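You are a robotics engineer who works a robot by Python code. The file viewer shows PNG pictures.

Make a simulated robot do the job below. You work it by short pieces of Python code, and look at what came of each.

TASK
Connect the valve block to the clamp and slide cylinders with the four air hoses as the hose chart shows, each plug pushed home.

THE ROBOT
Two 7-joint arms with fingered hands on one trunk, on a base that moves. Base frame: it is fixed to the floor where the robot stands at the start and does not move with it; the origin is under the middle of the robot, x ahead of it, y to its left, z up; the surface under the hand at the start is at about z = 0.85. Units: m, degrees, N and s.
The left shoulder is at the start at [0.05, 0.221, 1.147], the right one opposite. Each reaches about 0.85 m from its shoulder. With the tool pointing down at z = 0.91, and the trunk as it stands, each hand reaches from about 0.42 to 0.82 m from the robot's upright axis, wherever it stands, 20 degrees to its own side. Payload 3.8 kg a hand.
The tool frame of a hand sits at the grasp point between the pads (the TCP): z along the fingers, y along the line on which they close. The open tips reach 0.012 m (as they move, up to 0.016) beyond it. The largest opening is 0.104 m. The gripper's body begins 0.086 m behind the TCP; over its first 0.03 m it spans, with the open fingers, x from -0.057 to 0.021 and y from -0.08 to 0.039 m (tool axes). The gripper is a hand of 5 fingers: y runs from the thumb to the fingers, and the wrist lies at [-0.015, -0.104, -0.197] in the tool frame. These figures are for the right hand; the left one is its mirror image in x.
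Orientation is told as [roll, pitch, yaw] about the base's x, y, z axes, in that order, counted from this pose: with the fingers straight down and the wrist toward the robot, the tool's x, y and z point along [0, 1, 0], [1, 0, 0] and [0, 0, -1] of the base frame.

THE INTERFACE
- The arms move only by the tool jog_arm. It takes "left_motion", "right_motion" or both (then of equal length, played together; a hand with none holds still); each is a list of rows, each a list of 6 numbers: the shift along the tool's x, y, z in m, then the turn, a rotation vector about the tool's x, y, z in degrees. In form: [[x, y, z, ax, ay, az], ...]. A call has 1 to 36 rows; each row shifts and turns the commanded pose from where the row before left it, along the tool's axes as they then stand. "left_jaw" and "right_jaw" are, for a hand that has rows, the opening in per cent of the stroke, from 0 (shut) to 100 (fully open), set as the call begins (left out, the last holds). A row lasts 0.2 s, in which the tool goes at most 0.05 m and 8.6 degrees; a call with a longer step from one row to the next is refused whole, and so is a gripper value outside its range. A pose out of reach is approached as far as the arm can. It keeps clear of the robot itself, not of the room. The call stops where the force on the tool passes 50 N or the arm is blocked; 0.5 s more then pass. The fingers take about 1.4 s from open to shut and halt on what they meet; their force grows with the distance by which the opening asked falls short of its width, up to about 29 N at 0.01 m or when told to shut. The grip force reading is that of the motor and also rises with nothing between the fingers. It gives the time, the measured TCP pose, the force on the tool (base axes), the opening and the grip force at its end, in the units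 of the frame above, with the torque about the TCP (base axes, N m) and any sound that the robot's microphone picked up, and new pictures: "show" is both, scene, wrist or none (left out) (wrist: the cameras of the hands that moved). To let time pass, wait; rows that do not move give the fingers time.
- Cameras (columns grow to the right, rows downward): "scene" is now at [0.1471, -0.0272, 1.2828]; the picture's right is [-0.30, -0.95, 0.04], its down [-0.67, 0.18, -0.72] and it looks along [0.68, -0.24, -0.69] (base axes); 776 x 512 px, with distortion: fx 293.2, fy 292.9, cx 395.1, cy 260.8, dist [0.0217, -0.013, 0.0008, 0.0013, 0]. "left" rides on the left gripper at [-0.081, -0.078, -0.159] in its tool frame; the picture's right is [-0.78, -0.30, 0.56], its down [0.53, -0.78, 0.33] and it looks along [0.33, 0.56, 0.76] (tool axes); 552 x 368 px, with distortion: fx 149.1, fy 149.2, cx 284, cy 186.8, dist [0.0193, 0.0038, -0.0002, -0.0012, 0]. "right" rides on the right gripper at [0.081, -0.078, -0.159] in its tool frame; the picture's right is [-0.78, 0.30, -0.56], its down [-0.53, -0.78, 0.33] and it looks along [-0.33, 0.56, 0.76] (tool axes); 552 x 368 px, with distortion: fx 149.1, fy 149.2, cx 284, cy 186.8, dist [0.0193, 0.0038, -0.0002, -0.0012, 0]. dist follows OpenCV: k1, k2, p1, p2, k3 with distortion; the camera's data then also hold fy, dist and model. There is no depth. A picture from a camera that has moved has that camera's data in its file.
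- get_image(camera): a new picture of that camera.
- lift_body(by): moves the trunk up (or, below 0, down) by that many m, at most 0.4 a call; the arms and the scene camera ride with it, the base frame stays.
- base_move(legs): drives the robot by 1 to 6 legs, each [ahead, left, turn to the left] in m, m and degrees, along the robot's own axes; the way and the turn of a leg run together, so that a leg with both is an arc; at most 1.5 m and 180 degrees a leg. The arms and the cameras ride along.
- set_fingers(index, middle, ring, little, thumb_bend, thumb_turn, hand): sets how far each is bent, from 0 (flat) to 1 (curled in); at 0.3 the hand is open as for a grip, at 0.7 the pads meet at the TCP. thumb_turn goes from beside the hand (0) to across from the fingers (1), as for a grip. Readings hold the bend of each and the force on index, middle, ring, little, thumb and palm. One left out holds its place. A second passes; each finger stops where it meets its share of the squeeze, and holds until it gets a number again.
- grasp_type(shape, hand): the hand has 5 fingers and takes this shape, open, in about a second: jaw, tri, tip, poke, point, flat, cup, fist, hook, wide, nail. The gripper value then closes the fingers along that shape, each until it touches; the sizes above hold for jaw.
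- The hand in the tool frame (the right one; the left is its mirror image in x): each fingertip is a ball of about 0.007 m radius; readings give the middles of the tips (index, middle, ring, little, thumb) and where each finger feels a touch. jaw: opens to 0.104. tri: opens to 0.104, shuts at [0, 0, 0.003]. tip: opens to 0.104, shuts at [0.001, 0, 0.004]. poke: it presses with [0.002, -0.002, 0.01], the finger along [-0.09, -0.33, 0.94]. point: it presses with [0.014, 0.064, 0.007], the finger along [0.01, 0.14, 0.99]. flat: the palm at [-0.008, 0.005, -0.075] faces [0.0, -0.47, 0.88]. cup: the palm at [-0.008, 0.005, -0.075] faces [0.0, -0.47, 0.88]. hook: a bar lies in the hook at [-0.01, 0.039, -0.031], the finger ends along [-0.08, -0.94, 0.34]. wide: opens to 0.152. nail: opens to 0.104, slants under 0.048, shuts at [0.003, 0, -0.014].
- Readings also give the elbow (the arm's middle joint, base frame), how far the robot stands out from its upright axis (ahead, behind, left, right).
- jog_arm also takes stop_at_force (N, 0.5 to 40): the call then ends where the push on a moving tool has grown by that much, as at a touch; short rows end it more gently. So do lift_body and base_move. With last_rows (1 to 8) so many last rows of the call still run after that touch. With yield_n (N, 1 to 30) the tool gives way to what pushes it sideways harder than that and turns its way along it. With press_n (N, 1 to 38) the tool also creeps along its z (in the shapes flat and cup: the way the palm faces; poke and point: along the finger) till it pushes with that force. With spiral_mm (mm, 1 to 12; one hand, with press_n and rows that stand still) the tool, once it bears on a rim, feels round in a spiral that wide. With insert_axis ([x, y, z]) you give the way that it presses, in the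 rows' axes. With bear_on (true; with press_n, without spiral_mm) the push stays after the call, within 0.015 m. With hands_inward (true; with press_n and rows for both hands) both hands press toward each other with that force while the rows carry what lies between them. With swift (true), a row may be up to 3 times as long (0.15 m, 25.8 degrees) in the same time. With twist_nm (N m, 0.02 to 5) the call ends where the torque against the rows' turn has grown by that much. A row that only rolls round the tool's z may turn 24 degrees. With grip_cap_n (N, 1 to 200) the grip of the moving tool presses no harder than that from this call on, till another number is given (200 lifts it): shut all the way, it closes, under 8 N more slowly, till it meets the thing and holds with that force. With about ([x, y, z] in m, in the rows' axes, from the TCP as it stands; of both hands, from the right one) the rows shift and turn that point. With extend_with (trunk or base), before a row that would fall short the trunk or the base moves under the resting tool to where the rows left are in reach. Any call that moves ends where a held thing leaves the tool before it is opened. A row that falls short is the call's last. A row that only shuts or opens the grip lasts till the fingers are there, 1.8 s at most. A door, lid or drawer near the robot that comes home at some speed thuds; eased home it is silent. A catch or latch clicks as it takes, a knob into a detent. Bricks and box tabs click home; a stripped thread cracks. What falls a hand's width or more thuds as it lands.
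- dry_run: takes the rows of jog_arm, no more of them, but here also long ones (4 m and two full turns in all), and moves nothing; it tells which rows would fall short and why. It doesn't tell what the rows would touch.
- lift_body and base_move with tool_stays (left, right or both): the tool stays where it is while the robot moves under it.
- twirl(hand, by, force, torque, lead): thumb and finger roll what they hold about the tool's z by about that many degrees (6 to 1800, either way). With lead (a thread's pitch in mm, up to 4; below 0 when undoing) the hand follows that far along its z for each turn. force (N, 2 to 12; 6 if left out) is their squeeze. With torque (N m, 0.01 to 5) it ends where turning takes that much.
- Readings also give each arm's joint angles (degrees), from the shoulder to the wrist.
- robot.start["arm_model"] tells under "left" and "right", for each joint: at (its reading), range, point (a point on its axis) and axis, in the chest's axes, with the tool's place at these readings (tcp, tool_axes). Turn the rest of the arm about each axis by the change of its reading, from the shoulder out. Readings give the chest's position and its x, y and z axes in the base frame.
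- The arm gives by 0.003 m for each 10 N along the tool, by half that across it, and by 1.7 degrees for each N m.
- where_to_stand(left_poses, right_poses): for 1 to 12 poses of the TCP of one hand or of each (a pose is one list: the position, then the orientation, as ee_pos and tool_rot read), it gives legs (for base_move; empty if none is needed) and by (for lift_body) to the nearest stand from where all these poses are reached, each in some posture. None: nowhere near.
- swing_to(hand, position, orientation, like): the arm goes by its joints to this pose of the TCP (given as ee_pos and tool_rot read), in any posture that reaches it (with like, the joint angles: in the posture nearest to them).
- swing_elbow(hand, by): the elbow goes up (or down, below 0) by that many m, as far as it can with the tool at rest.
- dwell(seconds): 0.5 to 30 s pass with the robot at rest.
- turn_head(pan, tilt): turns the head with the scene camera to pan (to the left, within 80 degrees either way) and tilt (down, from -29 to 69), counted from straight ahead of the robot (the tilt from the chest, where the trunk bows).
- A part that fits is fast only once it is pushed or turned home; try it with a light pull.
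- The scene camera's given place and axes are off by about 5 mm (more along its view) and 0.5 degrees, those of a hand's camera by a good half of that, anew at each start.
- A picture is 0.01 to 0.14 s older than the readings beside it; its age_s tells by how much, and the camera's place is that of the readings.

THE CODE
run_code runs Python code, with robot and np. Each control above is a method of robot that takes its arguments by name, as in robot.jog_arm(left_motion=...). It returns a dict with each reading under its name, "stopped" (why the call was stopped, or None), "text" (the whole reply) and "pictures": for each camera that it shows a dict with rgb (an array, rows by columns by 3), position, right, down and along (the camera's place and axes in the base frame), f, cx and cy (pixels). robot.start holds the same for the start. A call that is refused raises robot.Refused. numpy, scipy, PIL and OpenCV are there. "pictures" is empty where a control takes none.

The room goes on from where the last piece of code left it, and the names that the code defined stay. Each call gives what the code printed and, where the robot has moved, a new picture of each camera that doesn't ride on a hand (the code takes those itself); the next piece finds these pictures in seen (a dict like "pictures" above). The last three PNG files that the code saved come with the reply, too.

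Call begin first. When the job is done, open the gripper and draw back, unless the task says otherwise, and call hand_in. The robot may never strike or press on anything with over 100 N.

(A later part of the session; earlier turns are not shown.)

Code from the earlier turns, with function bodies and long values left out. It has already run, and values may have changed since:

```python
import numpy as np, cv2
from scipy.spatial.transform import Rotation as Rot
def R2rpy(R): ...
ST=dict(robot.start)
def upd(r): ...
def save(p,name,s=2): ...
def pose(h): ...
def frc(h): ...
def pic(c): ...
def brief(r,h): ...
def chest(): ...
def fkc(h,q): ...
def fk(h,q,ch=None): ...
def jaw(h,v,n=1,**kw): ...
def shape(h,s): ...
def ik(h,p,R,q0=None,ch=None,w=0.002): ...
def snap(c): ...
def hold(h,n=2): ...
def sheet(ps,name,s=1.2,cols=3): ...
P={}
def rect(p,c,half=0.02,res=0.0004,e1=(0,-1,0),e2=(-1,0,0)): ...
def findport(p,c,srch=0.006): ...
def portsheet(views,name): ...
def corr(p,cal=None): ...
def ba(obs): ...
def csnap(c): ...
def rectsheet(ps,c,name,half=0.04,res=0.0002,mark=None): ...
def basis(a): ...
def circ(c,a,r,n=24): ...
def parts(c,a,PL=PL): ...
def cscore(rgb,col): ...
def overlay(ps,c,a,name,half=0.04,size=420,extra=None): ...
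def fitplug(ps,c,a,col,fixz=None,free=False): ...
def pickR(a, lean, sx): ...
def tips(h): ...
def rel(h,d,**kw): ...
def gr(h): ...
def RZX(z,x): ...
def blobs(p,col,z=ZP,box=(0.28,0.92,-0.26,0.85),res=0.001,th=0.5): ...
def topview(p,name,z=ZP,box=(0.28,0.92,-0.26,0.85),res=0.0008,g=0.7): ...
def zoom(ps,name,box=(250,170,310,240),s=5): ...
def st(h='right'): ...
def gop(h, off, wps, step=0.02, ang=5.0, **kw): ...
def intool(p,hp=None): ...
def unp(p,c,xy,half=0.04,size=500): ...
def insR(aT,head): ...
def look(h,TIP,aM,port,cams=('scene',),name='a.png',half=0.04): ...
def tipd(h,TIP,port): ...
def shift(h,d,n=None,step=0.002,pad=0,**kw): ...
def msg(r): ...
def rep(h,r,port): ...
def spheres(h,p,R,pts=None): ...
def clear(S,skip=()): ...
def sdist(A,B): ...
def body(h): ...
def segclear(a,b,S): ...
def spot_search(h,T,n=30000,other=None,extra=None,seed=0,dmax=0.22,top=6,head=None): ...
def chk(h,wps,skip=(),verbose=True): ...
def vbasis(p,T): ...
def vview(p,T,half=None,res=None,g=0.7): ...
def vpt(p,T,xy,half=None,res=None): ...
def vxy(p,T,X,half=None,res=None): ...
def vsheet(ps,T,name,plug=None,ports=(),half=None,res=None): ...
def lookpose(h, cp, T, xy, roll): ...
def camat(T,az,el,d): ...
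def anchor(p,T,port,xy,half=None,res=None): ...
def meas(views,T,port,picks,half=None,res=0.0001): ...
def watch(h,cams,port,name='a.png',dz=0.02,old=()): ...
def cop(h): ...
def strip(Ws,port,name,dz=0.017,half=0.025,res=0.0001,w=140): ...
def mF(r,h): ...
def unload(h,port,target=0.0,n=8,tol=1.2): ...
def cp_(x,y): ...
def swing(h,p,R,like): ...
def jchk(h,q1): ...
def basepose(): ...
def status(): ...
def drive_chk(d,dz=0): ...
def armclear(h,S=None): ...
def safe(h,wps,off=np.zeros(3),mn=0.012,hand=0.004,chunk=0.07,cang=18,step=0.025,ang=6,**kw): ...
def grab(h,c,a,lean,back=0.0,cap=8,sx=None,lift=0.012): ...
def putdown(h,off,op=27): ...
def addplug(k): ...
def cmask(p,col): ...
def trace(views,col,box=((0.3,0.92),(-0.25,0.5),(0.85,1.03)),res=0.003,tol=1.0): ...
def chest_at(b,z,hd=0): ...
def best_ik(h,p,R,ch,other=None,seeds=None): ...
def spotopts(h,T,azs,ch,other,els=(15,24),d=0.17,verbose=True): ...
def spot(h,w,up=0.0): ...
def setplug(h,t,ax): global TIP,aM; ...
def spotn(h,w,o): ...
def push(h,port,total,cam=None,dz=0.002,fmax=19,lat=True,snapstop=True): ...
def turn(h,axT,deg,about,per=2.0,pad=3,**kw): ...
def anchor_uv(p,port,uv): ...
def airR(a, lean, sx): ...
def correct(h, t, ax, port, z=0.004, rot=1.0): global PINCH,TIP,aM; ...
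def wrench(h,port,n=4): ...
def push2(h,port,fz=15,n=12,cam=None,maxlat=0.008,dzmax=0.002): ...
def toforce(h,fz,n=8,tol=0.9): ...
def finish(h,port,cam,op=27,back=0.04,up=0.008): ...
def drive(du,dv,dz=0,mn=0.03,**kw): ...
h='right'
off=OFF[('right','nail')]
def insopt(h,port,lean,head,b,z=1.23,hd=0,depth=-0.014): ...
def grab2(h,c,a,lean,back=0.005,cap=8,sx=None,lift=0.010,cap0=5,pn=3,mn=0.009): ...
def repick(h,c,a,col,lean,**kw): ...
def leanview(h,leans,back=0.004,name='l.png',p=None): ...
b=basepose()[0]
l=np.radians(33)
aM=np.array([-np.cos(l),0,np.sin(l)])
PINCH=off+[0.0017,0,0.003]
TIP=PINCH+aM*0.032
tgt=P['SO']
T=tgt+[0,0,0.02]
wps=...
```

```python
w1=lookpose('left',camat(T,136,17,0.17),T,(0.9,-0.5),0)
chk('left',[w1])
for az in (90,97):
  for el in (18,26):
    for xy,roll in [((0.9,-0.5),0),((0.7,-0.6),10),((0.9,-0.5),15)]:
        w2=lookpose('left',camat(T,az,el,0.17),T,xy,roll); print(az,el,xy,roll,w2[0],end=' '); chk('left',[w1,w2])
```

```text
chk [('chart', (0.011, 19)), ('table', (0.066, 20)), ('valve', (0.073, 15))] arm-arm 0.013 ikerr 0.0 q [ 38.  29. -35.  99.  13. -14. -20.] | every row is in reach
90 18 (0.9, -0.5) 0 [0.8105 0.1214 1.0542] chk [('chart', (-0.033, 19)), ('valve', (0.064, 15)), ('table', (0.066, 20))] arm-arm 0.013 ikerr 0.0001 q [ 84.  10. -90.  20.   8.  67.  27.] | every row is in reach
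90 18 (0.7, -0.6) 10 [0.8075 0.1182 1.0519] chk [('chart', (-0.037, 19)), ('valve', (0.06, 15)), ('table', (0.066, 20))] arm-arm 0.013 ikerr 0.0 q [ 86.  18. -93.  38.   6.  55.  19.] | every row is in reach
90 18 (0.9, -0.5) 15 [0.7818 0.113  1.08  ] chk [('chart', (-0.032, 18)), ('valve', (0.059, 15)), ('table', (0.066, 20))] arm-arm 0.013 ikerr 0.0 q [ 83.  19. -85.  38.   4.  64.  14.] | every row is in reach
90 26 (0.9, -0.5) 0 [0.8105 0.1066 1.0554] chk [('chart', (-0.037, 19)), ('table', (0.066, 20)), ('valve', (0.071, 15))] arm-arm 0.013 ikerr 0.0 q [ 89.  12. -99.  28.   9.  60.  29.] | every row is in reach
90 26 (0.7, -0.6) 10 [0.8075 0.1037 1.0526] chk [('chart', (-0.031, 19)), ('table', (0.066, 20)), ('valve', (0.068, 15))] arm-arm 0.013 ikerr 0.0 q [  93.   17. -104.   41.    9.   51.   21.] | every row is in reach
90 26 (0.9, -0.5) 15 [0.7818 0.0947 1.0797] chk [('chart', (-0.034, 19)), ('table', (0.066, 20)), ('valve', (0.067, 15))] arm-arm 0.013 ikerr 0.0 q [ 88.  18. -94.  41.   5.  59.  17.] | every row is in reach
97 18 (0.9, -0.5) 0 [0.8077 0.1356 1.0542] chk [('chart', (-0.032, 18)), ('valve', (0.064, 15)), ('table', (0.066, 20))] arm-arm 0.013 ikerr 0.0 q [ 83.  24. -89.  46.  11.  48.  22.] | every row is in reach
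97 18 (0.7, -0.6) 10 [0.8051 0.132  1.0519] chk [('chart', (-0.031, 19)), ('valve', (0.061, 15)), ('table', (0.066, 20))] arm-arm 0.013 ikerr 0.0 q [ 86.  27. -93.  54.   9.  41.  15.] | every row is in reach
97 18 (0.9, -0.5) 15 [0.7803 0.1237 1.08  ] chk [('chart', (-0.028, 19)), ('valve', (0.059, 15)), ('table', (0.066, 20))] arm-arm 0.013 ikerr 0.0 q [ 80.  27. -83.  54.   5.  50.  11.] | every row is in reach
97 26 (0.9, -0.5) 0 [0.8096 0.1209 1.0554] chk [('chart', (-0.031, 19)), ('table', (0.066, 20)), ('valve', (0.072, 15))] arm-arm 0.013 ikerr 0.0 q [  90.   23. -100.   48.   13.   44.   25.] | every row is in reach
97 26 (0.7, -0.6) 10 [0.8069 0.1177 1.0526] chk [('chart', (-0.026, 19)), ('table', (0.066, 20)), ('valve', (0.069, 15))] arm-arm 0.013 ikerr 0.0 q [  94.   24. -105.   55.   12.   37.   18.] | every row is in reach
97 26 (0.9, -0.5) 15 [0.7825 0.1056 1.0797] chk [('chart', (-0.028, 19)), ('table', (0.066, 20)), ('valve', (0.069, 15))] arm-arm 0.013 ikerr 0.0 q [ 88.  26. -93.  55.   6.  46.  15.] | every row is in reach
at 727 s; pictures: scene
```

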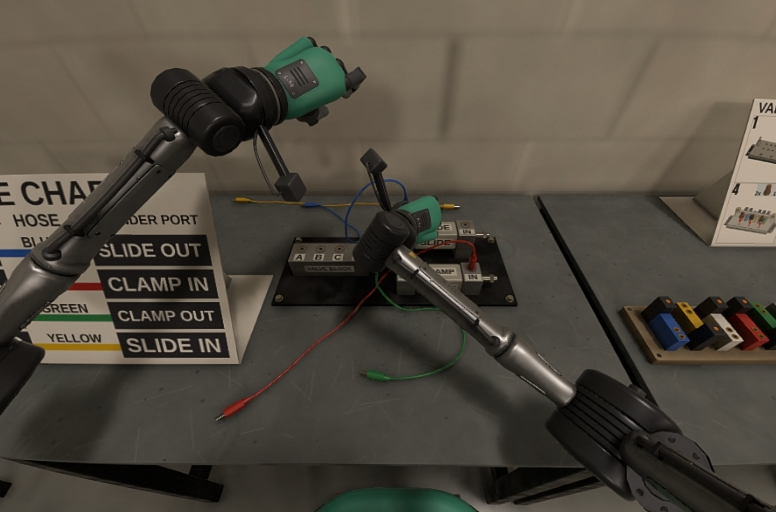

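```python
upd(robot.swing_elbow(hand='left',by=-0.07)); print(ST['left_joint angles'],armclear('left')); st(h)
w1=lookpose('left',camat(T,130,22,0.18),T,(0.9,-0.5),0)
chk('left',[w1])
for az in (90,100):
  for el in (24,):
    for xy,roll in [((0.9,-0.5),0),((0.7,-0.6),0),((0.9,-0.15),-20),((0.9,-0.3),-10)]:
        w2=lookpose('left',camat(T,az,el,0.16),T,xy,roll); print(az,el,xy,roll,w2[0],end=' '); chk('left',[w1,w2])
```

```text
[41.3, 21.8, -18.0, 112.4, 35.4, -51.5, -40.7] (0.063, 'chart', 14)
728.5 None 0.0067 7.1 [6.5, 0.0, 0.0, 0.1, 6.6, 0.0] [[0.0009, 0.0041, -0.01], None, None, None, [0.0015, -0.008, -0.0092]]
chk [('chart', (0.002, 19)), ('table', (0.061, 20)), ('valve', (0.087, 15))] arm-arm 0.023 ikerr 0.0 q [ 39.  25. -29.  95.  52. -22. -62.] | every row is in reach
90 24 (0.9, -0.5) 0 [0.8105 0.1011 1.0512] chk [('chart', (-0.013, 19)), ('table', (0.061, 20)), ('valve', (0.079, 15))] arm-arm 0.023 ikerr 0.0 q [  73.    1.  -18.   25.  105.  -69. -138.] | every row is in reach
90 24 (0.7, -0.6) 0 [0.8221 0.1068 1.0291] chk [('chart', (-0.013, 19)), ('table', (0.061, 20)), ('valve', (0.079, 15))] arm-arm 0.023 ikerr 0.0 q [  72.    2.  -23.   29.  101.  -63. -133.] | every row is in reach
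90 24 (0.9, -0.15) -20 [0.794  0.0876 1.0409] chk [('chart', (-0.016, 18)), ('table', (0.061, 20)), ('valve', (0.082, 15))] arm-arm 0.023 ikerr 0.0103 q [  79.   -2.  -18.   11.  110.  -76. -134.] | left hand would fall short: row 5 (row 5: the arm is stretched; short by 0.011 m and 5.0 degrees; the last pose is in reach with the trunk moved by -0.15 m; with extend_with the robot looks for a place from which the rows are in reach)
90 24 (0.9, -0.3) -10 [0.8001 0.0924 1.0457] chk [('chart', (-0.014, 19)), ('table', (0.061, 20)), ('valve', (0.081, 15))] arm-arm 0.023 ikerr 0.0048 q [  79.   -2.  -17.   11.  107.  -75. -139.] | left hand would fall short: row 5 (row 5: the arm is stretched; short by 0.005 m and 2.0 degrees; the last pose is in reach with the trunk moved by -0.15 m; with extend_with the robot looks for a place from which the rows are in reach)
100 24 (0.9, -0.5) 0 [0.8095 0.1216 1.0512] chk [('chart', (-0.013, 19)), ('table', (0.061, 20)), ('valve', (0.079, 15))] arm-arm 0.023 ikerr 0.0 q [  59.    7.  -20.   52.  101.  -55. -124.] | every row is in reach
100 24 (0.7, -0.6) 0 [0.8199 0.1292 1.0291] chk [('chart', (-0.013, 19)), ('table', (0.061, 20)), ('valve', (0.08, 15))] arm-arm 0.023 ikerr 0.0 q [  60.   10.  -26.   54.   95.  -51. -117.] | every row is in reach
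100 24 (0.9, -0.15) -20 [0.7957 0.1054 1.0409] chk [('chart', (-0.014, 19)), ('table', (0.061, 20)), ('valve', (0.079, 15))] arm-arm 0.023 ikerr 0.0 q [  66.    3.  -18.   35.  107.  -67. -123.] | every row is in reach
100 24 (0.9, -0.3) -10 [0.8008 0.1112 1.0457] chk [('chart', (-0.013, 19)), ('table', (0.061, 20)), ('valve', (0.079, 15))] arm-arm 0.023 ikerr 0.0 q [  62.    5.  -18.   44.  103.  -62. -124.] | every row is in reach
at 728 s; pictures: scene
```

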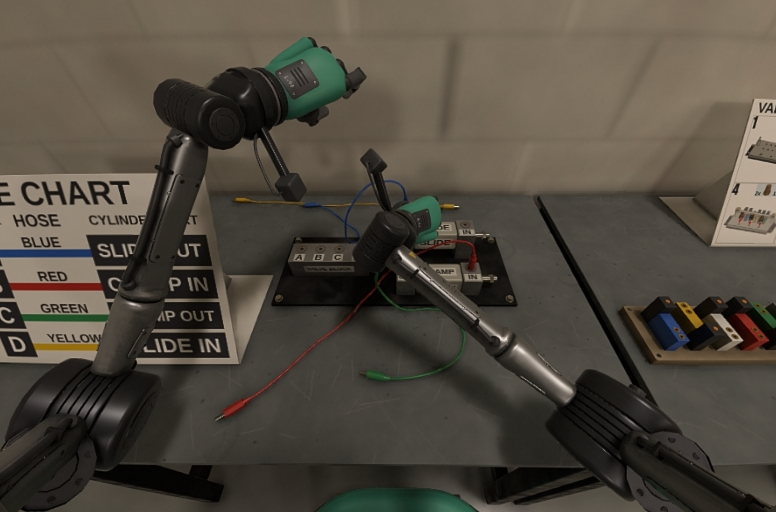

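```python
W=watch(h,['left','right'],tgt,dz=0.025)
for p in W:
    d=p['position']-T; print(p['cam'],np.degrees(np.arctan2(d[1],d[0])),np.degrees(np.arcsin(d[2]/np.linalg.norm(d))),np.linalg.norm(d))
for az,el,d in [(130,24,0.17),(120,24,0.16),(110,26,0.16),(100,28,0.16),(92,28,0.16)]:
    w=lookpose('left',camat(T,az,el,d),T,(0.5,-0.6),0); print(az,w[0],end=' '); chk('left',[w])
```

```text
model tip-port [ 1.4 -0.3 14.7] axis [ 0.0022 -0.0011 -1.    ]
left 142.4924786955344 41.12064041238313 0.2856756423073467
right 156.5674068291114 54.455050075632705 0.2069242560390784
130 [0.7859 0.1959 1.0134] chk [('chart', (0.017, 19)), ('table', (0.069, 20)), ('valve', (0.089, 15))] arm-arm 0.02 ikerr 0.0 q [ 44.  19. -29.  90.  36. -41. -54.] | every row is in reach
120 [0.8047 0.1706 1.0093] chk [('chart', (0.006, 19)), ('table', (0.073, 20)), ('valve', (0.082, 15))] arm-arm 0.028 ikerr 0.0 q [ 50.  18. -31.  78.  57. -39. -75.] | every row is in reach
110 [0.8149 0.1482 1.0093] chk [('chart', (0.001, 18)), ('table', (0.076, 20)), ('valve', (0.087, 15))] arm-arm 0.034 ikerr 0.0 q [ 56.  13. -29.  67.  71. -46. -94.] | every row is in reach
100 [0.8208 0.1244 1.0092] chk [('chart', (0.001, 19)), ('table', (0.078, 20)), ('valve', (0.092, 15))] arm-arm 0.036 ikerr 0.0 q [  63.    7.  -27.   52.   80.  -55. -110.] | every row is in reach
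92 [0.8221 0.1064 1.0092] chk [('chart', (0.002, 19)), ('table', (0.079, 20)), ('wall', (0.088, 3))] arm-arm 0.038 ikerr 0.0 q [  70.    2.  -24.   36.   85.  -62. -124.] | every row is in reach
at 728 s; pictures: scene, a.png
```

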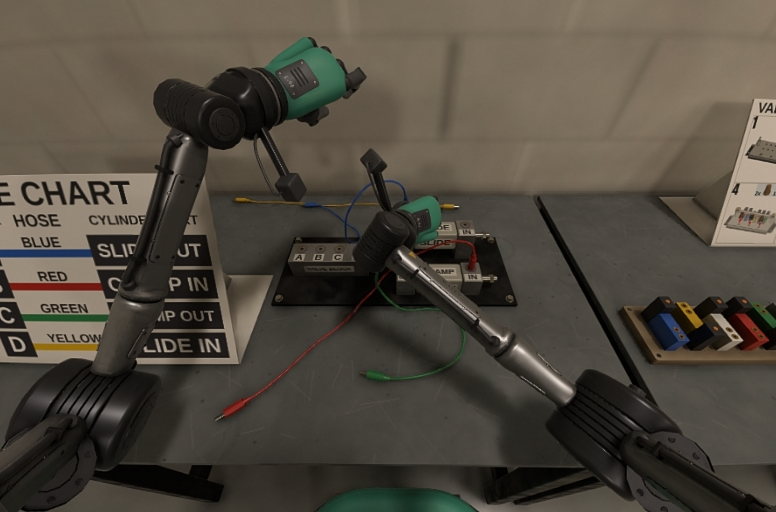

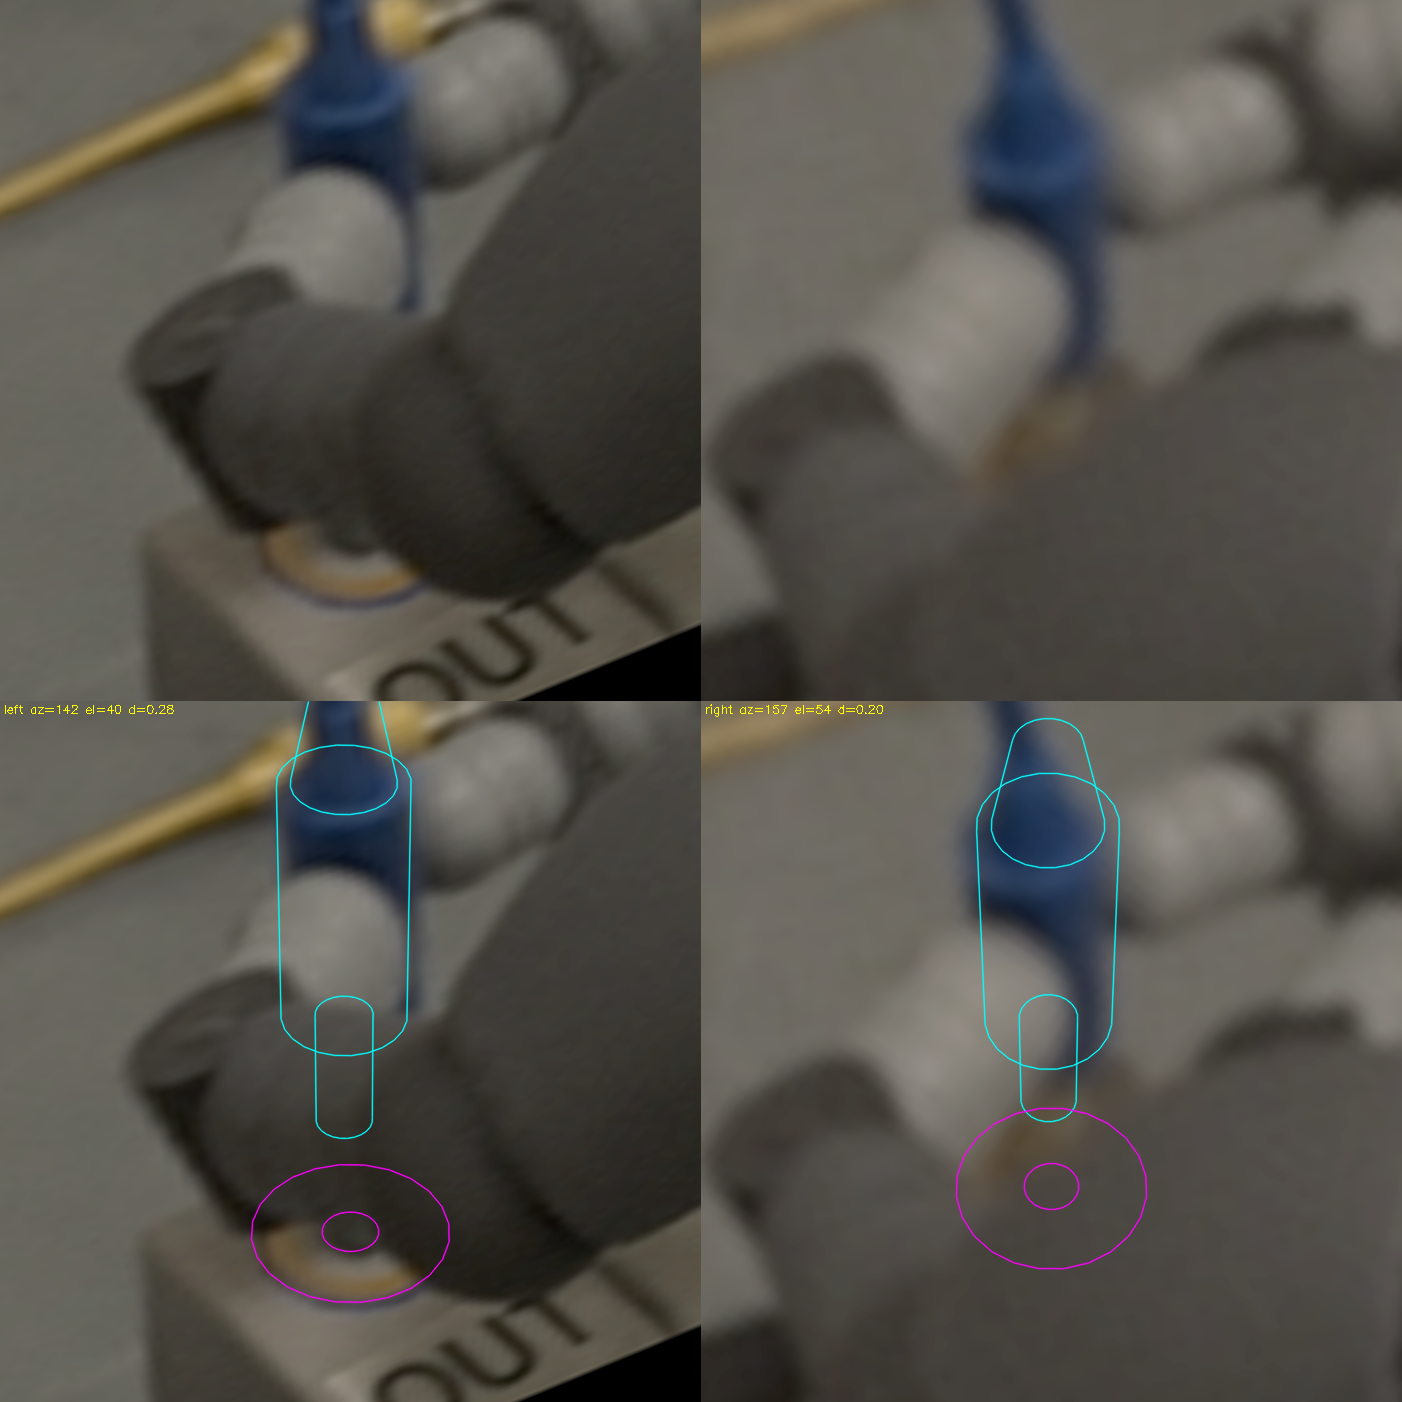

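```python
upd(robot.swing_elbow(hand='left',by=-0.035)); print(ST['left_joint angles'],armclear('left'), ST['left_elbow']); st(h)
for az,el,d in [(130,12,0.17),(120,12,0.16),(110,14,0.16),(100,16,0.16),(92,18,0.16)]:
  for xy,roll in [((0.5,-0.6),0),((0.8,-0.6),0),((0.5,-0.8),10)]:
    w=lookpose('left',camat(T,az,el,d),T,xy,roll); print(az,xy,w[0],end=' '); chk('left',[w])
```

```text
[38.2, 9.2, -9.9, 112.5, 32.8, -58.3, -52.4] (0.048, 'table', 20) [0.4701, 0.1751, 0.969]
729.5 None 0.0067 7.4 [6.5, 0.0, 0.0, 0.0, 6.6, 0.1] [[0.0019, 0.0034, -0.0101], None, None, None, [0.0014, -0.0083, -0.0101]]
130 (0.5, -0.6) [0.7774 0.206  1.01  ] chk [('chart', (0.011, 19)), ('table', (0.031, 20)), ('valve', (0.058, 15))] arm-arm 0.02 ikerr 0.0 q [ 32.  12. -17.  92.  44. -32. -72.] | every row is in reach
130 (0.8, -0.6) [0.7724 0.212  1.0375] chk [('chart', (0.002, 19)), ('table', (0.026, 20)), ('valve', (0.056, 15))] arm-arm 0.02 ikerr 0.0 q [ 30.  16. -19.  94.  57. -19. -77.] | every row is in reach
130 (0.5, -0.8) [0.776  0.221  1.0266] chk [('chart', (0.022, 14)), ('table', (0.026, 20)), ('valve', (0.057, 15))] arm-arm 0.019 ikerr 0.0 q [ 30.  11. -17.  96.  28. -30. -67.] | every row is in reach
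120 (0.5, -0.6) [0.7984 0.1814 1.0079] chk [('chart', (0.002, 19)), ('table', (0.043, 20)), ('valve', (0.048, 15))] arm-arm 0.027 ikerr 0.0 q [ 39.  10. -16.  80.  66. -36. -94.] | every row is in reach
120 (0.8, -0.6) [0.7945 0.1882 1.0355] chk [('chart', (-0.002, 19)), ('table', (0.038, 20)), ('valve', (0.047, 15))] arm-arm 0.027 ikerr 0.0 q [  36.    6.  -10.   82.   80.  -34. -108.] | every row is in reach
120 (0.5, -0.8) [0.7996 0.1964 1.0246] chk [('chart', (0.002, 19)), ('table', (0.042, 20)), ('valve', (0.048, 15))] arm-arm 0.026 ikerr 0.0 q [ 38.  14. -21.  86.  56. -28. -87.] | every row is in reach
110 (0.5, -0.6) [0.8106 0.1601 1.0083] chk [('chart', (-0.001, 19)), ('table', (0.047, 20)), ('valve', (0.054, 15))] arm-arm 0.032 ikerr 0.0 q [  47.    5.  -12.   68.   75.  -48. -109.] | every row is in reach
110 (0.8, -0.6) [0.8083 0.1665 1.0361] chk [('chart', (-0.006, 19)), ('table', (0.045, 20)), ('valve', (0.052, 15))] arm-arm 0.032 ikerr 0.0 q [  44.    2.   -5.   69.   84.  -48. -117.] | every row is in reach
110 (0.5, -0.8) [0.8146 0.1741 1.0254] chk [('chart', (-0.0, 19)), ('table', (0.047, 20)), ('valve', (0.053, 15))] arm-arm 0.031 ikerr 0.0 q [  44.    9.  -16.   75.   72.  -39. -109.] | every row is in reach
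100 (0.5, -0.6) [0.8186 0.1368 1.0087] chk [('chart', (-0.001, 19)), ('table', (0.05, 20)), ('valve', (0.059, 15))] arm-arm 0.035 ikerr 0.0 q [  56.    2.  -10.   52.   80.  -58. -121.] | every row is in reach
100 (0.8, -0.6) [0.8176 0.1426 1.0367] chk [('chart', (-0.005, 19)), ('table', (0.049, 20)), ('valve', (0.058, 15))] arm-arm 0.035 ikerr 0.0 q [  54.    0.   -4.   53.   88.  -59. -125.] | every row is in reach
100 (0.5, -0.8) [0.8251 0.1493 1.0261] chk [('chart', (0.0, 18)), ('table', (0.05, 20)), ('valve', (0.059, 15))] arm-arm 0.034 ikerr 0.0 q [  52.    4.  -13.   61.   79.  -51. -122.] | every row is in reach
92 (0.5, -0.6) [0.8218 0.1169 1.0089] chk [('chart', (0.002, 19)), ('table', (0.052, 20)), ('valve', (0.067, 15))] arm-arm 0.037 ikerr 0.0 q [  67.   -1.   -9.   34.   83.  -65. -131.] | every row is in reach
92 (0.8, -0.6) [0.8216 0.1218 1.0371] chk [('chart', (-0.005, 19)), ('table', (0.051, 20)), ('valve', (0.065, 15))] arm-arm 0.038 ikerr 0.0 q [  66.   -1.   -2.   33.   90.  -67. -134.] | every row is in reach
92 (0.5, -0.8) [0.8299 0.1278 1.0268] chk [('chart', (0.001, 19)), ('table', (0.052, 20)), ('valve', (0.066, 15))] arm-arm 0.036 ikerr 0.0 q [  60.    1.  -11.   47.   82.  -59. -132.] | every row is in reach
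at 730 s; pictures: scene
```

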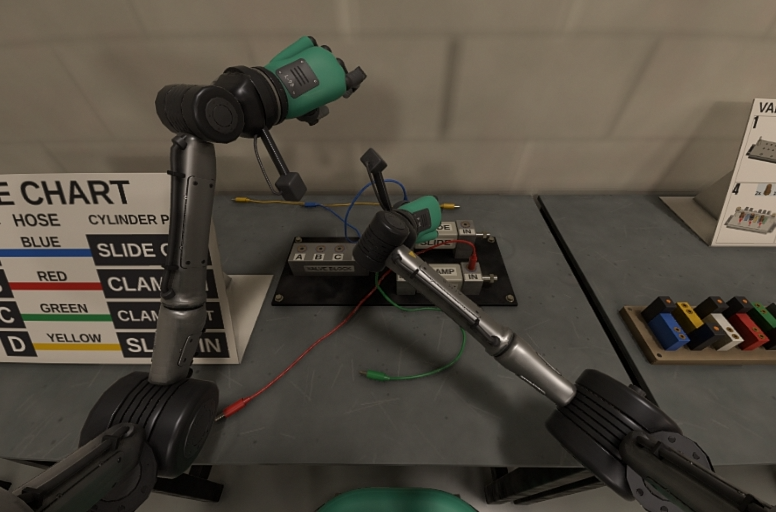

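```python
def spotsearch(hs,T,azs,els=(10,16),ds=(0.13,0.16),top=2,q0=None,other=None,ch=None,minz=None):
    o='left' if hs=='right' else 'right'; B=body(o) if other is None else other; q0=np.array(ST[hs+'_joint angles']) if q0 is None else q0; out={}
    for az in azs:
        C=[]
        for el in els:
          for d in ds:
            for xy in [(0.1,-0.6),(0.5,-0.6),(0.9,-0.5),(0.2,-0.9),(0.6,-0.9),(1.1,-0.8),(0.9,-0.1),(1.3,-0.4)]:
                xy=(xy[0]*(1 if hs=='left' else -1),xy[1])
                for roll in (-20,0,15,30,45):
                    roll*=(1 if hs=='left' else -1)
                    w=lookpose(hs,camat(T,az,el,d),T,xy,roll); S=spheres(hs,*w)
                    m=min(list(clear(S).values())[0][0],sdist(S,B))
                    if m>0.015 and (minz is None or w[0][2]>minz): C.append((m,el,d,xy,roll,w))
        C.sort(key=lambda c:-c[0]); D=[]
        for m,el,d,xy,roll,w in C[:25]:
            q,e1,e2,pts=ik(hs,*w,q0,ch)
            if e1>0.001 or e2>0.5 or q[5]>-12: continue
            S=spheres(hs,*w,pts); k,v=list(clear(S).items())[0]; D.append((min(v[0],sdist(S,B)),k,el,d,xy,roll,w,q))
        D.sort(key=lambda c:-c[0])
        for x in D[:top]: print(' az',az,'clr',round(x[0],3),x[1:6],x[6][0],np.round(R2rpy(x[6][1])),np.round(x[7]))
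        if D: out[az]=D[0][6]
    return out
import time; t0=time.time()
SP=spotsearch('left',T,(85,95,105,115,130)); print(time.time()-t0)
```

```text
az 85 clr 0.032 ('chart', 16, 0.16, (0.2, -0.9), 45) [0.7922 0.1049 1.0756] [  93.    5. -122.] [  50.   -6.    0.   63.   76.  -67. -166.]
 az 85 clr 0.031 ('chart', 16, 0.16, (0.2, -0.9), 15) [0.8402 0.1188 1.0127] [  67.   -6. -113.] [  64.   -5.   -0.   40.   66.  -63. -142.]
 az 95 clr 0.033 ('chart', 16, 0.16, (0.2, -0.9), 45) [0.7909 0.1221 1.0756] [  93.    5. -112.] [  44.   -2.   -6.   75.   74.  -55. -157.]
 az 95 clr 0.026 ('chart', 16, 0.16, (0.5, -0.6), 30) [0.7776 0.1062 1.0635] [  83.   -8. -125.] [  51.   -6.    2.   62.   77.  -73. -150.]
 az 105 clr 0.033 ('chart', 16, 0.13, (0.2, -0.9), 15) [0.8344 0.1404 1.0044] [ 67.  -6. -93.] [  50.    3.  -19.   67.   56.  -42. -110.]
 az 105 clr 0.029 ('chart', 16, 0.16, (0.5, -0.6), 30) [0.7762 0.1208 1.0635] [  83.   -8. -115.] [  44.   -3.   -3.   75.   74.  -61. -142.]
 az 115 clr 0.047 ('chart', 16, 0.13, (0.9, -0.1), 0) [0.7612 0.0886 1.0639] [  77.  -33. -124.] [  47.  -12.    8.   64.   81.  -71. -134.]
 az 115 clr 0.045 ('valve', 16, 0.13, (1.1, -0.8), 30) [0.7759 0.1343 1.0959] [  92.  -25. -110.] [  37.  -12.    5.   81.   80.  -53. -146.]
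 az 130 clr 0.039 ('valve', 10, 0.13, (0.2, -0.9), 0) [0.8053 0.2124 0.9656] [ 54. -16. -62.] [ 37.   3. -17.  83.  15. -39. -56.]
 az 130 clr 0.039 ('table', 16, 0.13, (0.9, -0.1), 0) [0.7634 0.1068 1.0639] [  77.  -33. -109.] [  37.  -10.    1.   80.   77.  -53. -128.]
88.87839913368225
at 730 s; pictures: none, as the robot has not moved
```

```python
w1=lookpose('left',camat(T,130,13,0.15),T,(0.5,-0.8),12)
w2=lookpose('left',camat(T,92,16,0.16),T,(0.2,-0.9),40)
c1=chk('left',[w1]); c2_=chk('left',[w1,w2])
if c1[0]>0.015:
    V1=spot('left',w1); st(h)
    W=watch(h,[],tgt,dz=0.025,old=[V1])
```

```text
chk [('chart', (0.03, 14)), ('table', (0.032, 20)), ('valve', (0.051, 15))] arm-arm 0.015 ikerr 0.0 q [ 33.   9. -19.  93.  26. -29. -68.] | every row is in reach
chk [('chart', (-0.002, 18)), ('table', (0.032, 20)), ('valve', (0.042, 15))] arm-arm 0.015 ikerr 0.0 q [  52.   13.  -28.   70.   96.  -43. -153.] | every row is in reach
at 730 s; pictures: scene
```

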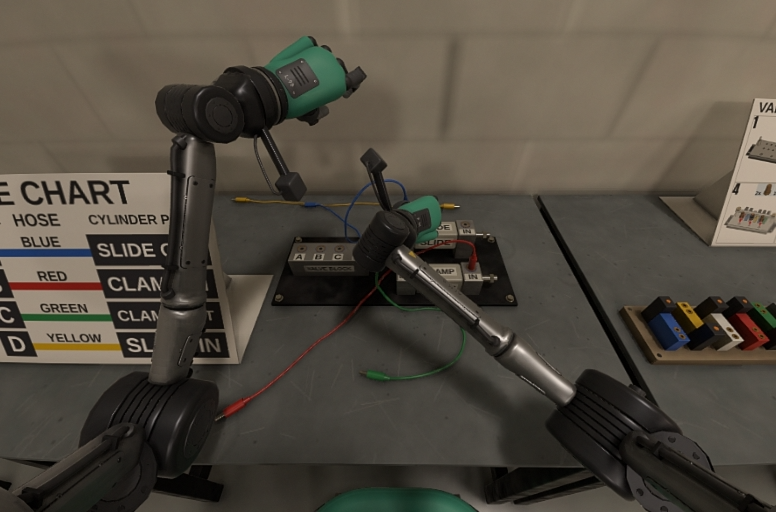

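```python
w2=lookpose('left',camat(T,92,16,0.16),T,(0.2,-0.9),45)
w1=lookpose('left',camat(T,127,13,0.15),T,(0.5,-0.8),12)
c2_=chk('left',[w2]); c1=chk('left',[w2,w1])
if c2_[0]>0.012:
    V2=spot('left',w2); st(h)
    W=watch(h,[],tgt,dz=0.025,old=[V2]); save(V2,'l.png',2)
```

```text
chk [('chart', (0.009, 19)), ('table', (0.048, 20)), ('valve', (0.059, 15))] arm-arm 0.031 ikerr 0.0 q [  48.    8.  -19.   72.   90.  -48. -158.] | every row is in reach
chk [('chart', (0.009, 19)), ('table', (0.028, 20)), ('valve', (0.04, 15))] arm-arm 0.031 ikerr 0.0 q [ 31.  -5.  -5.  90.  37. -37. -95.] | every row is in reach
at 730 s; pictures: scene
```

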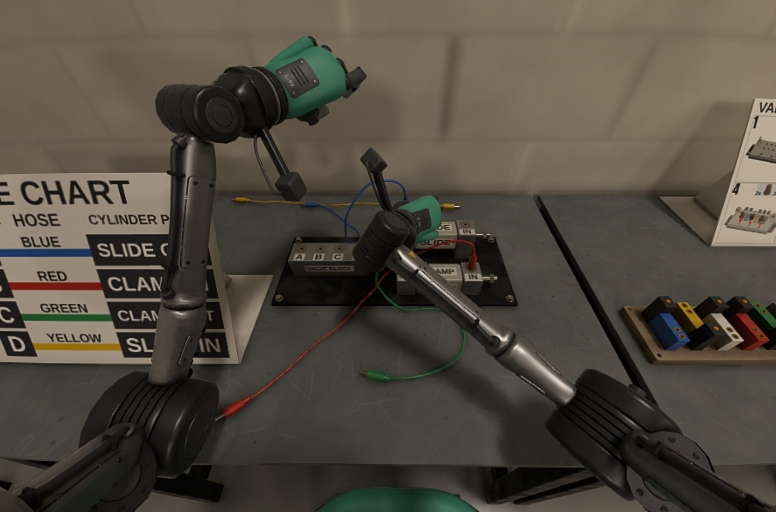

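```python
def safe(h,wps,off=np.zeros(3),mn=0.012,hand=0.004,chunk=0.07,cang=18,step=0.025,ang=6,**kw):
    o='left' if h=='right' else 'right'; r=None
    for c1,R1 in wps:
        p,R=pose(h); c=p+R@off; c1=c if c1 is None else np.array(c1,float); R1=R if R1 is None else R1
        w=Rot.from_matrix(R.T@R1).as_rotvec(); n=max(1,int(np.ceil(max(np.linalg.norm(c1-c)/chunk,np.degrees(np.linalg.norm(w))/cang))))
        for i in range(1,n+1):
            Ri_=R@Rot.from_rotvec(w*i/n).as_matrix(); ci=c+(c1-c)*i/n
            for tr in range(3):
                q,e1,e2,pts=ik(h,ci-Ri_@off,Ri_); S=spheres(h,ci-Ri_@off,Ri_,pts); ac=armclear(h,S); tb=clear(S[17:])['table'][0]
                if ac[0]<mn+0.012 and ac[1] in('table','other') and ac[2]>=19 and tr<2:
                    upd(robot.swing_elbow(hand=h,by=0.03)); print('  elbow up',ac); continue
                if ac[0]<mn+0.010 and ac[1]=='chart' and ac[2]>=17 and tr<2 and tb>0.04:
                    upd(robot.swing_elbow(hand=h,by=-min(0.03,tb-0.03))); print('  elbow down',ac,tb); continue
                break
            hc=list(clear(S[:11]).items())[0]; sd=sdist(S,body(o))
            if ac[0]<mn or hc[1][0]<hand or sd<0.01:
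                print('ABORT',ac,hc,sd,'at',ci,np.round(R2rpy(Ri_)),np.round(q)); return False
            r=gop(h,off,[(ci,Ri_)],step=step,ang=ang,quiet=True,**kw)
            if r['stopped'] or 'out of reach' in r['text']: return False
    p,R=pose(h); print(h,'p',p+R@off,np.round(R2rpy(R),1),'q',ST[h+'_joint angles'],'clr',armclear(h),round(sdist(body(h),body(o)),3),'ff',ST[h+'_finger forces']); return True
V2=spot('left',w2); st(h)
W=watch(h,[],tgt,dz=0.025,old=[V2]); save(V2,'l.png',2)
```

```text
elbow down (0.004, 'chart', 19) 0.07
  elbow down (0.017, 'chart', 19) 0.055
  elbow down (0.008, 'chart', 18) 0.078
left p [0.791  0.1189 1.0748] [  93.3    5.4 -114.6] q [46.5, 4.7, -14.3, 72.5, 85.1, -52.0, -158.0] clr (0.014, 'chart', 18) 0.06 ff [0.1, 0.1, 0.0, 0.0, 0.0, 0.0]
737.0 None 0.0067 7.1 [7.1, 0.0, 0.0, 0.1, 7.2, 0.0] [[0.0008, 0.0031, -0.0091], None, None, None, [0.001, -0.0087, -0.0099]]
model tip-port [ 1.5  0.1 14.6] axis [ 0.0006 -0.0016 -1.    ]
at 737 s; pictures: scene, a.png, l.png
```

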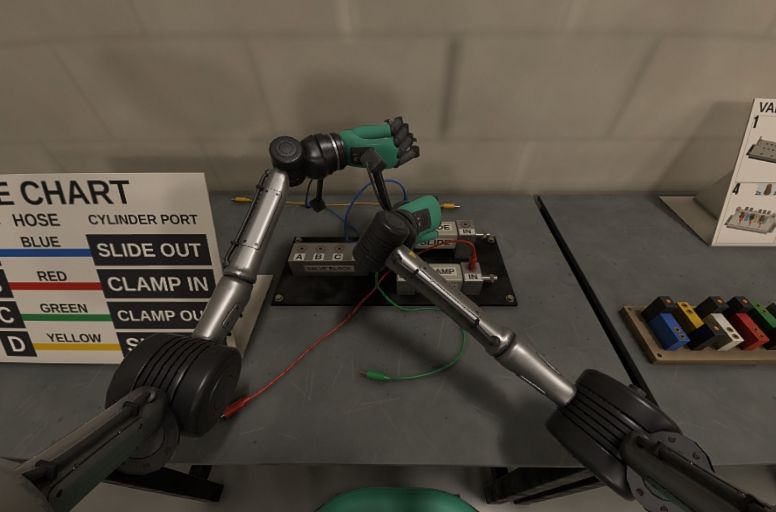

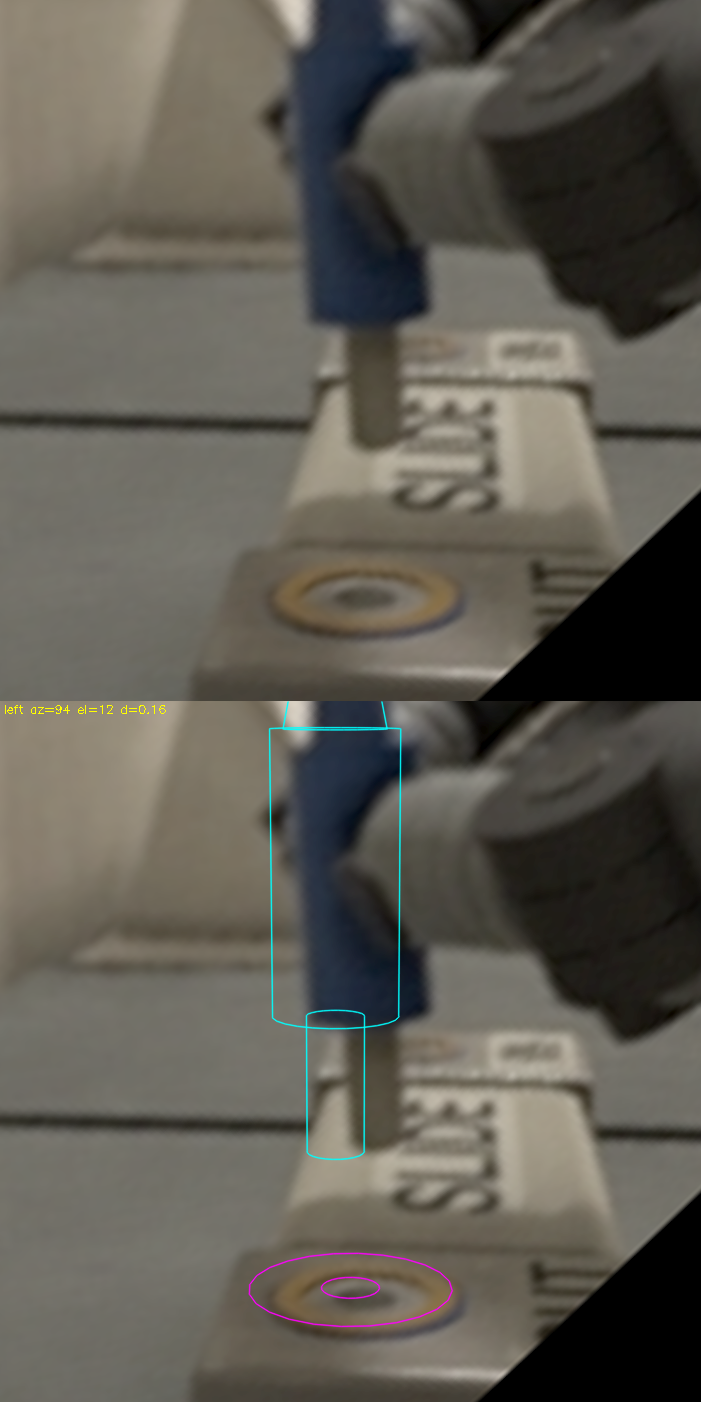

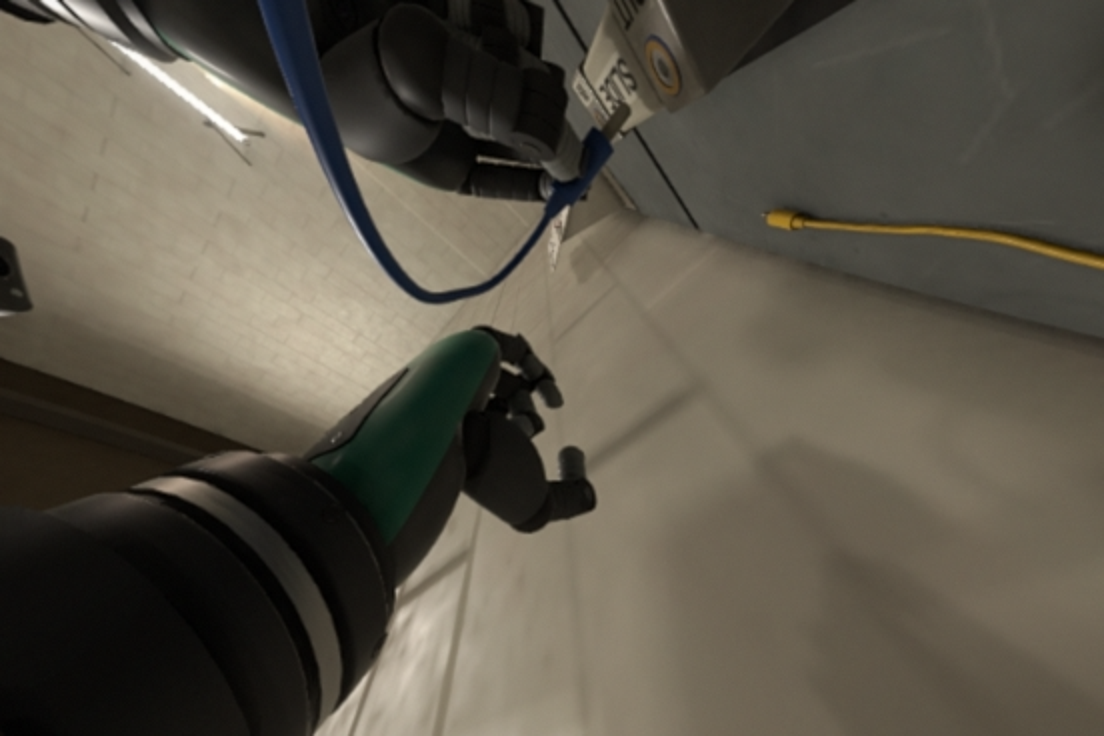

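```python
t=tgt+np.array([-0.9,0.3,15.6])*1e-3; ax=np.array([-2.5,0.3,-40.5]); ax/=np.linalg.norm(ax)
correct(h,t,ax,tgt,z=0.003); st(h); print(clear(body(h)[1:11]))
W=watch(h,['left','right'],tgt,dz=0.02)
```

```text
TIP [-0.0227 -0.0018  0.0036] aM [-0.8672 -0.0296  0.497 ] lean 29.8
738.5 None 0.0065 7.2 [7.1, 0.1, 0.0, 0.1, 7.2, 0.0] [[0.0011, 0.004, -0.0084], None, None, None, [0.0013, -0.008, -0.0097]]
{'slide': (0.004, 6), 'plugCO': (0.025, 9), 'clamp': (0.038, 6), 'plugCI': (0.054, 7), 'valve': (0.059, 2), 'plate': (0.069, 6), 'table': (0.077, 6), 'rod2': (0.082, 7), 'rod1': (0.095, 7), 'wall': (0.216, 0), 'foot': (0.252, 2), 'chart': (0.254, 9), 'other': (0.315, 7), 'sign2': (0.635, 7)}
model tip-port [-1.2 -0.7  1.3] axis [-0.008   0.0026 -1.    ]
at 739 s; pictures: scene, a.png
```

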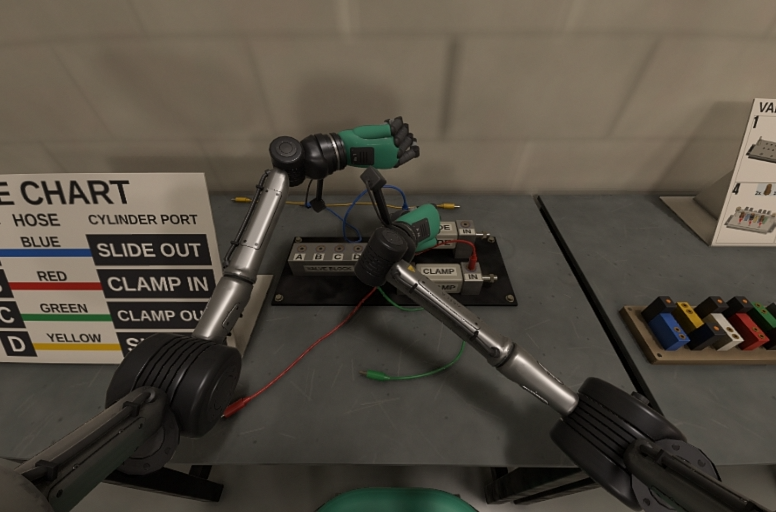

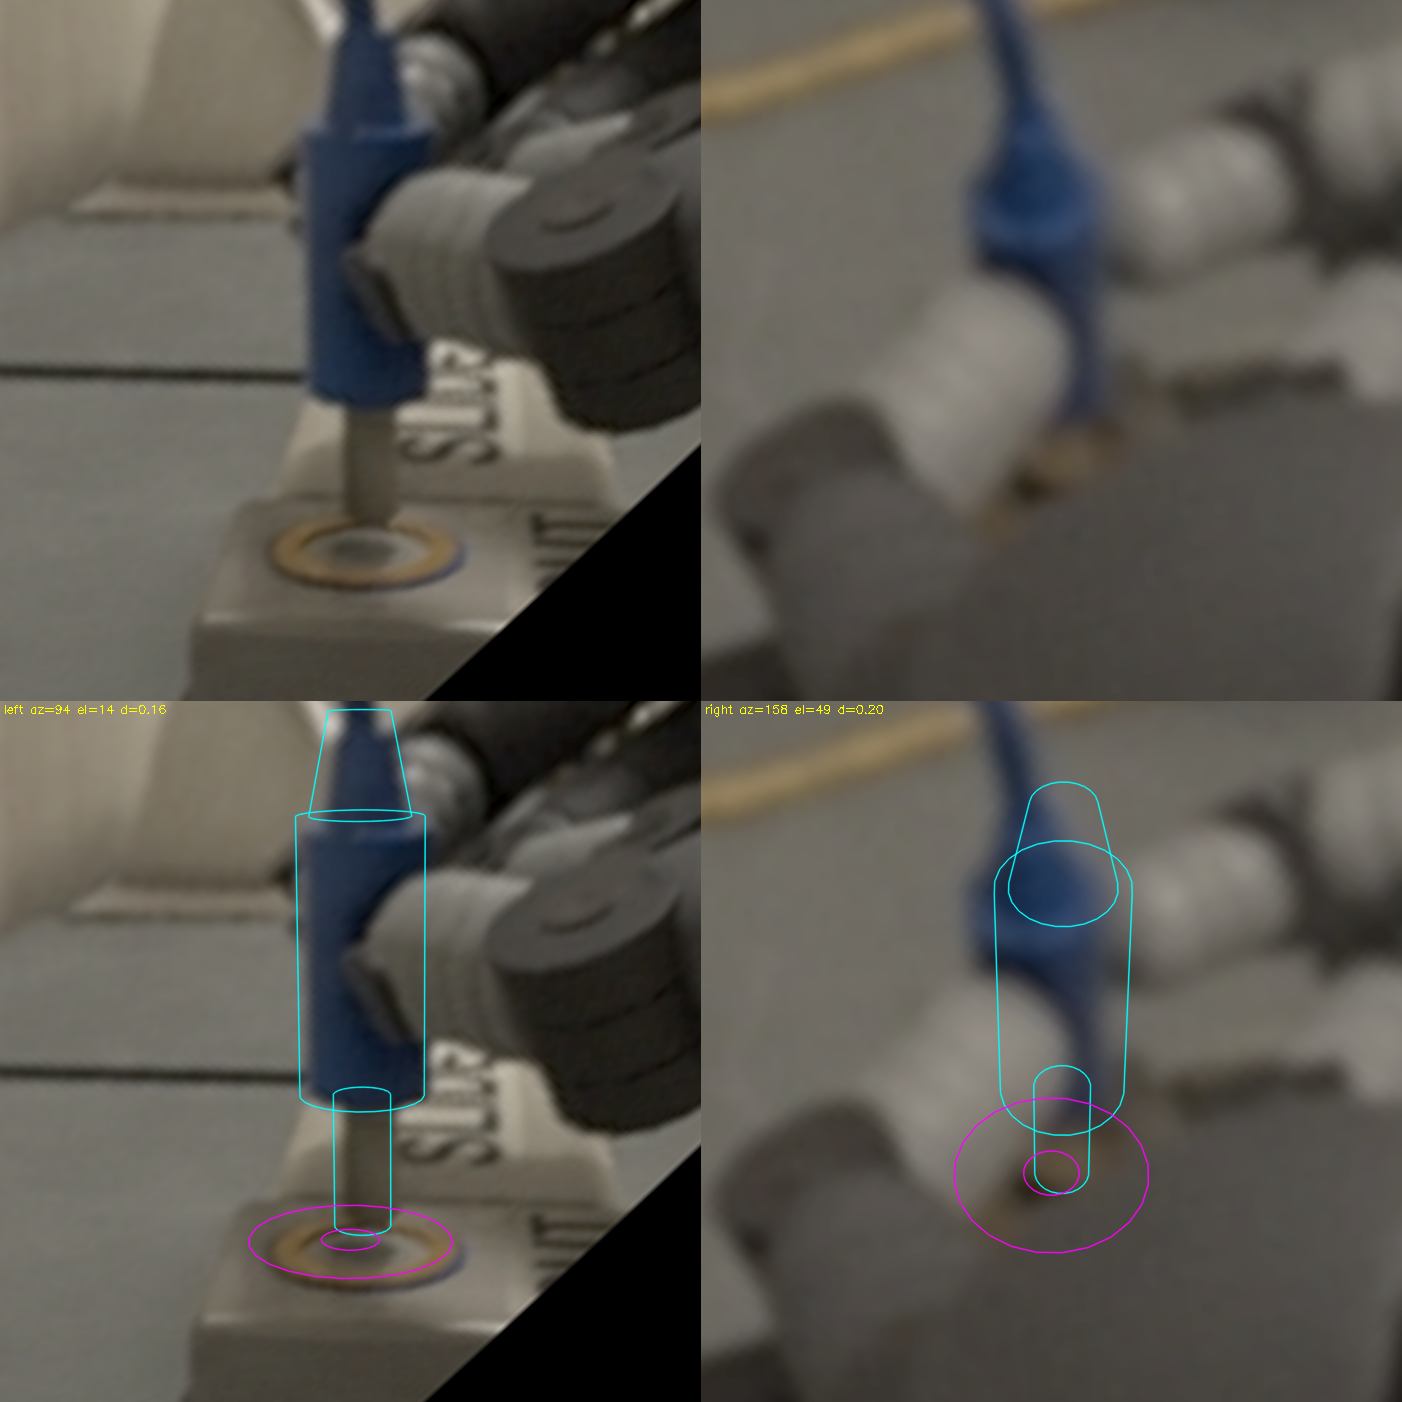

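```python
Ws,res=push(h,tgt,0.009,cam='left',dz=0.003,fmax=6)
strip(Ws,tgt,'s.png'); print(clear(body(h)[1:11]))
```

```text
740.4 tip [-0.3  0.1  0. ] F [-0.  -0.3  0.1] open 0.0065 ff [7.1, 0.1, 0.1, 0.1, 7.2, 0.0] 
742.3 tip [-0.3  1.  -3.1] F [-0.2 -0.  -0. ] open 0.0065 ff [6.9, 0.0, 0.1, 0.0, 7.1, 0.0] 
744.6 tip [ 0.5  1.3 -4.9] F [-0.1  0.2  1.6] open 0.006 ff [8.3, 0.1, 0.0, 0.0, 9.2, 0.0] 
end 9.0
{'slide': (-0.002, 6), 'plugCO': (0.02, 9), 'clamp': (0.034, 7), 'valve': (0.053, 2), 'plugCI': (0.056, 7), 'plate': (0.063, 6), 'table': (0.071, 6), 'rod2': (0.081, 7), 'rod1': (0.093, 7), 'wall': (0.214, 0), 'foot': (0.249, 2), 'chart': (0.254, 9), 'other': (0.317, 7), 'sign2': (0.637, 7)}
at 745 s; pictures: scene, s.png
```

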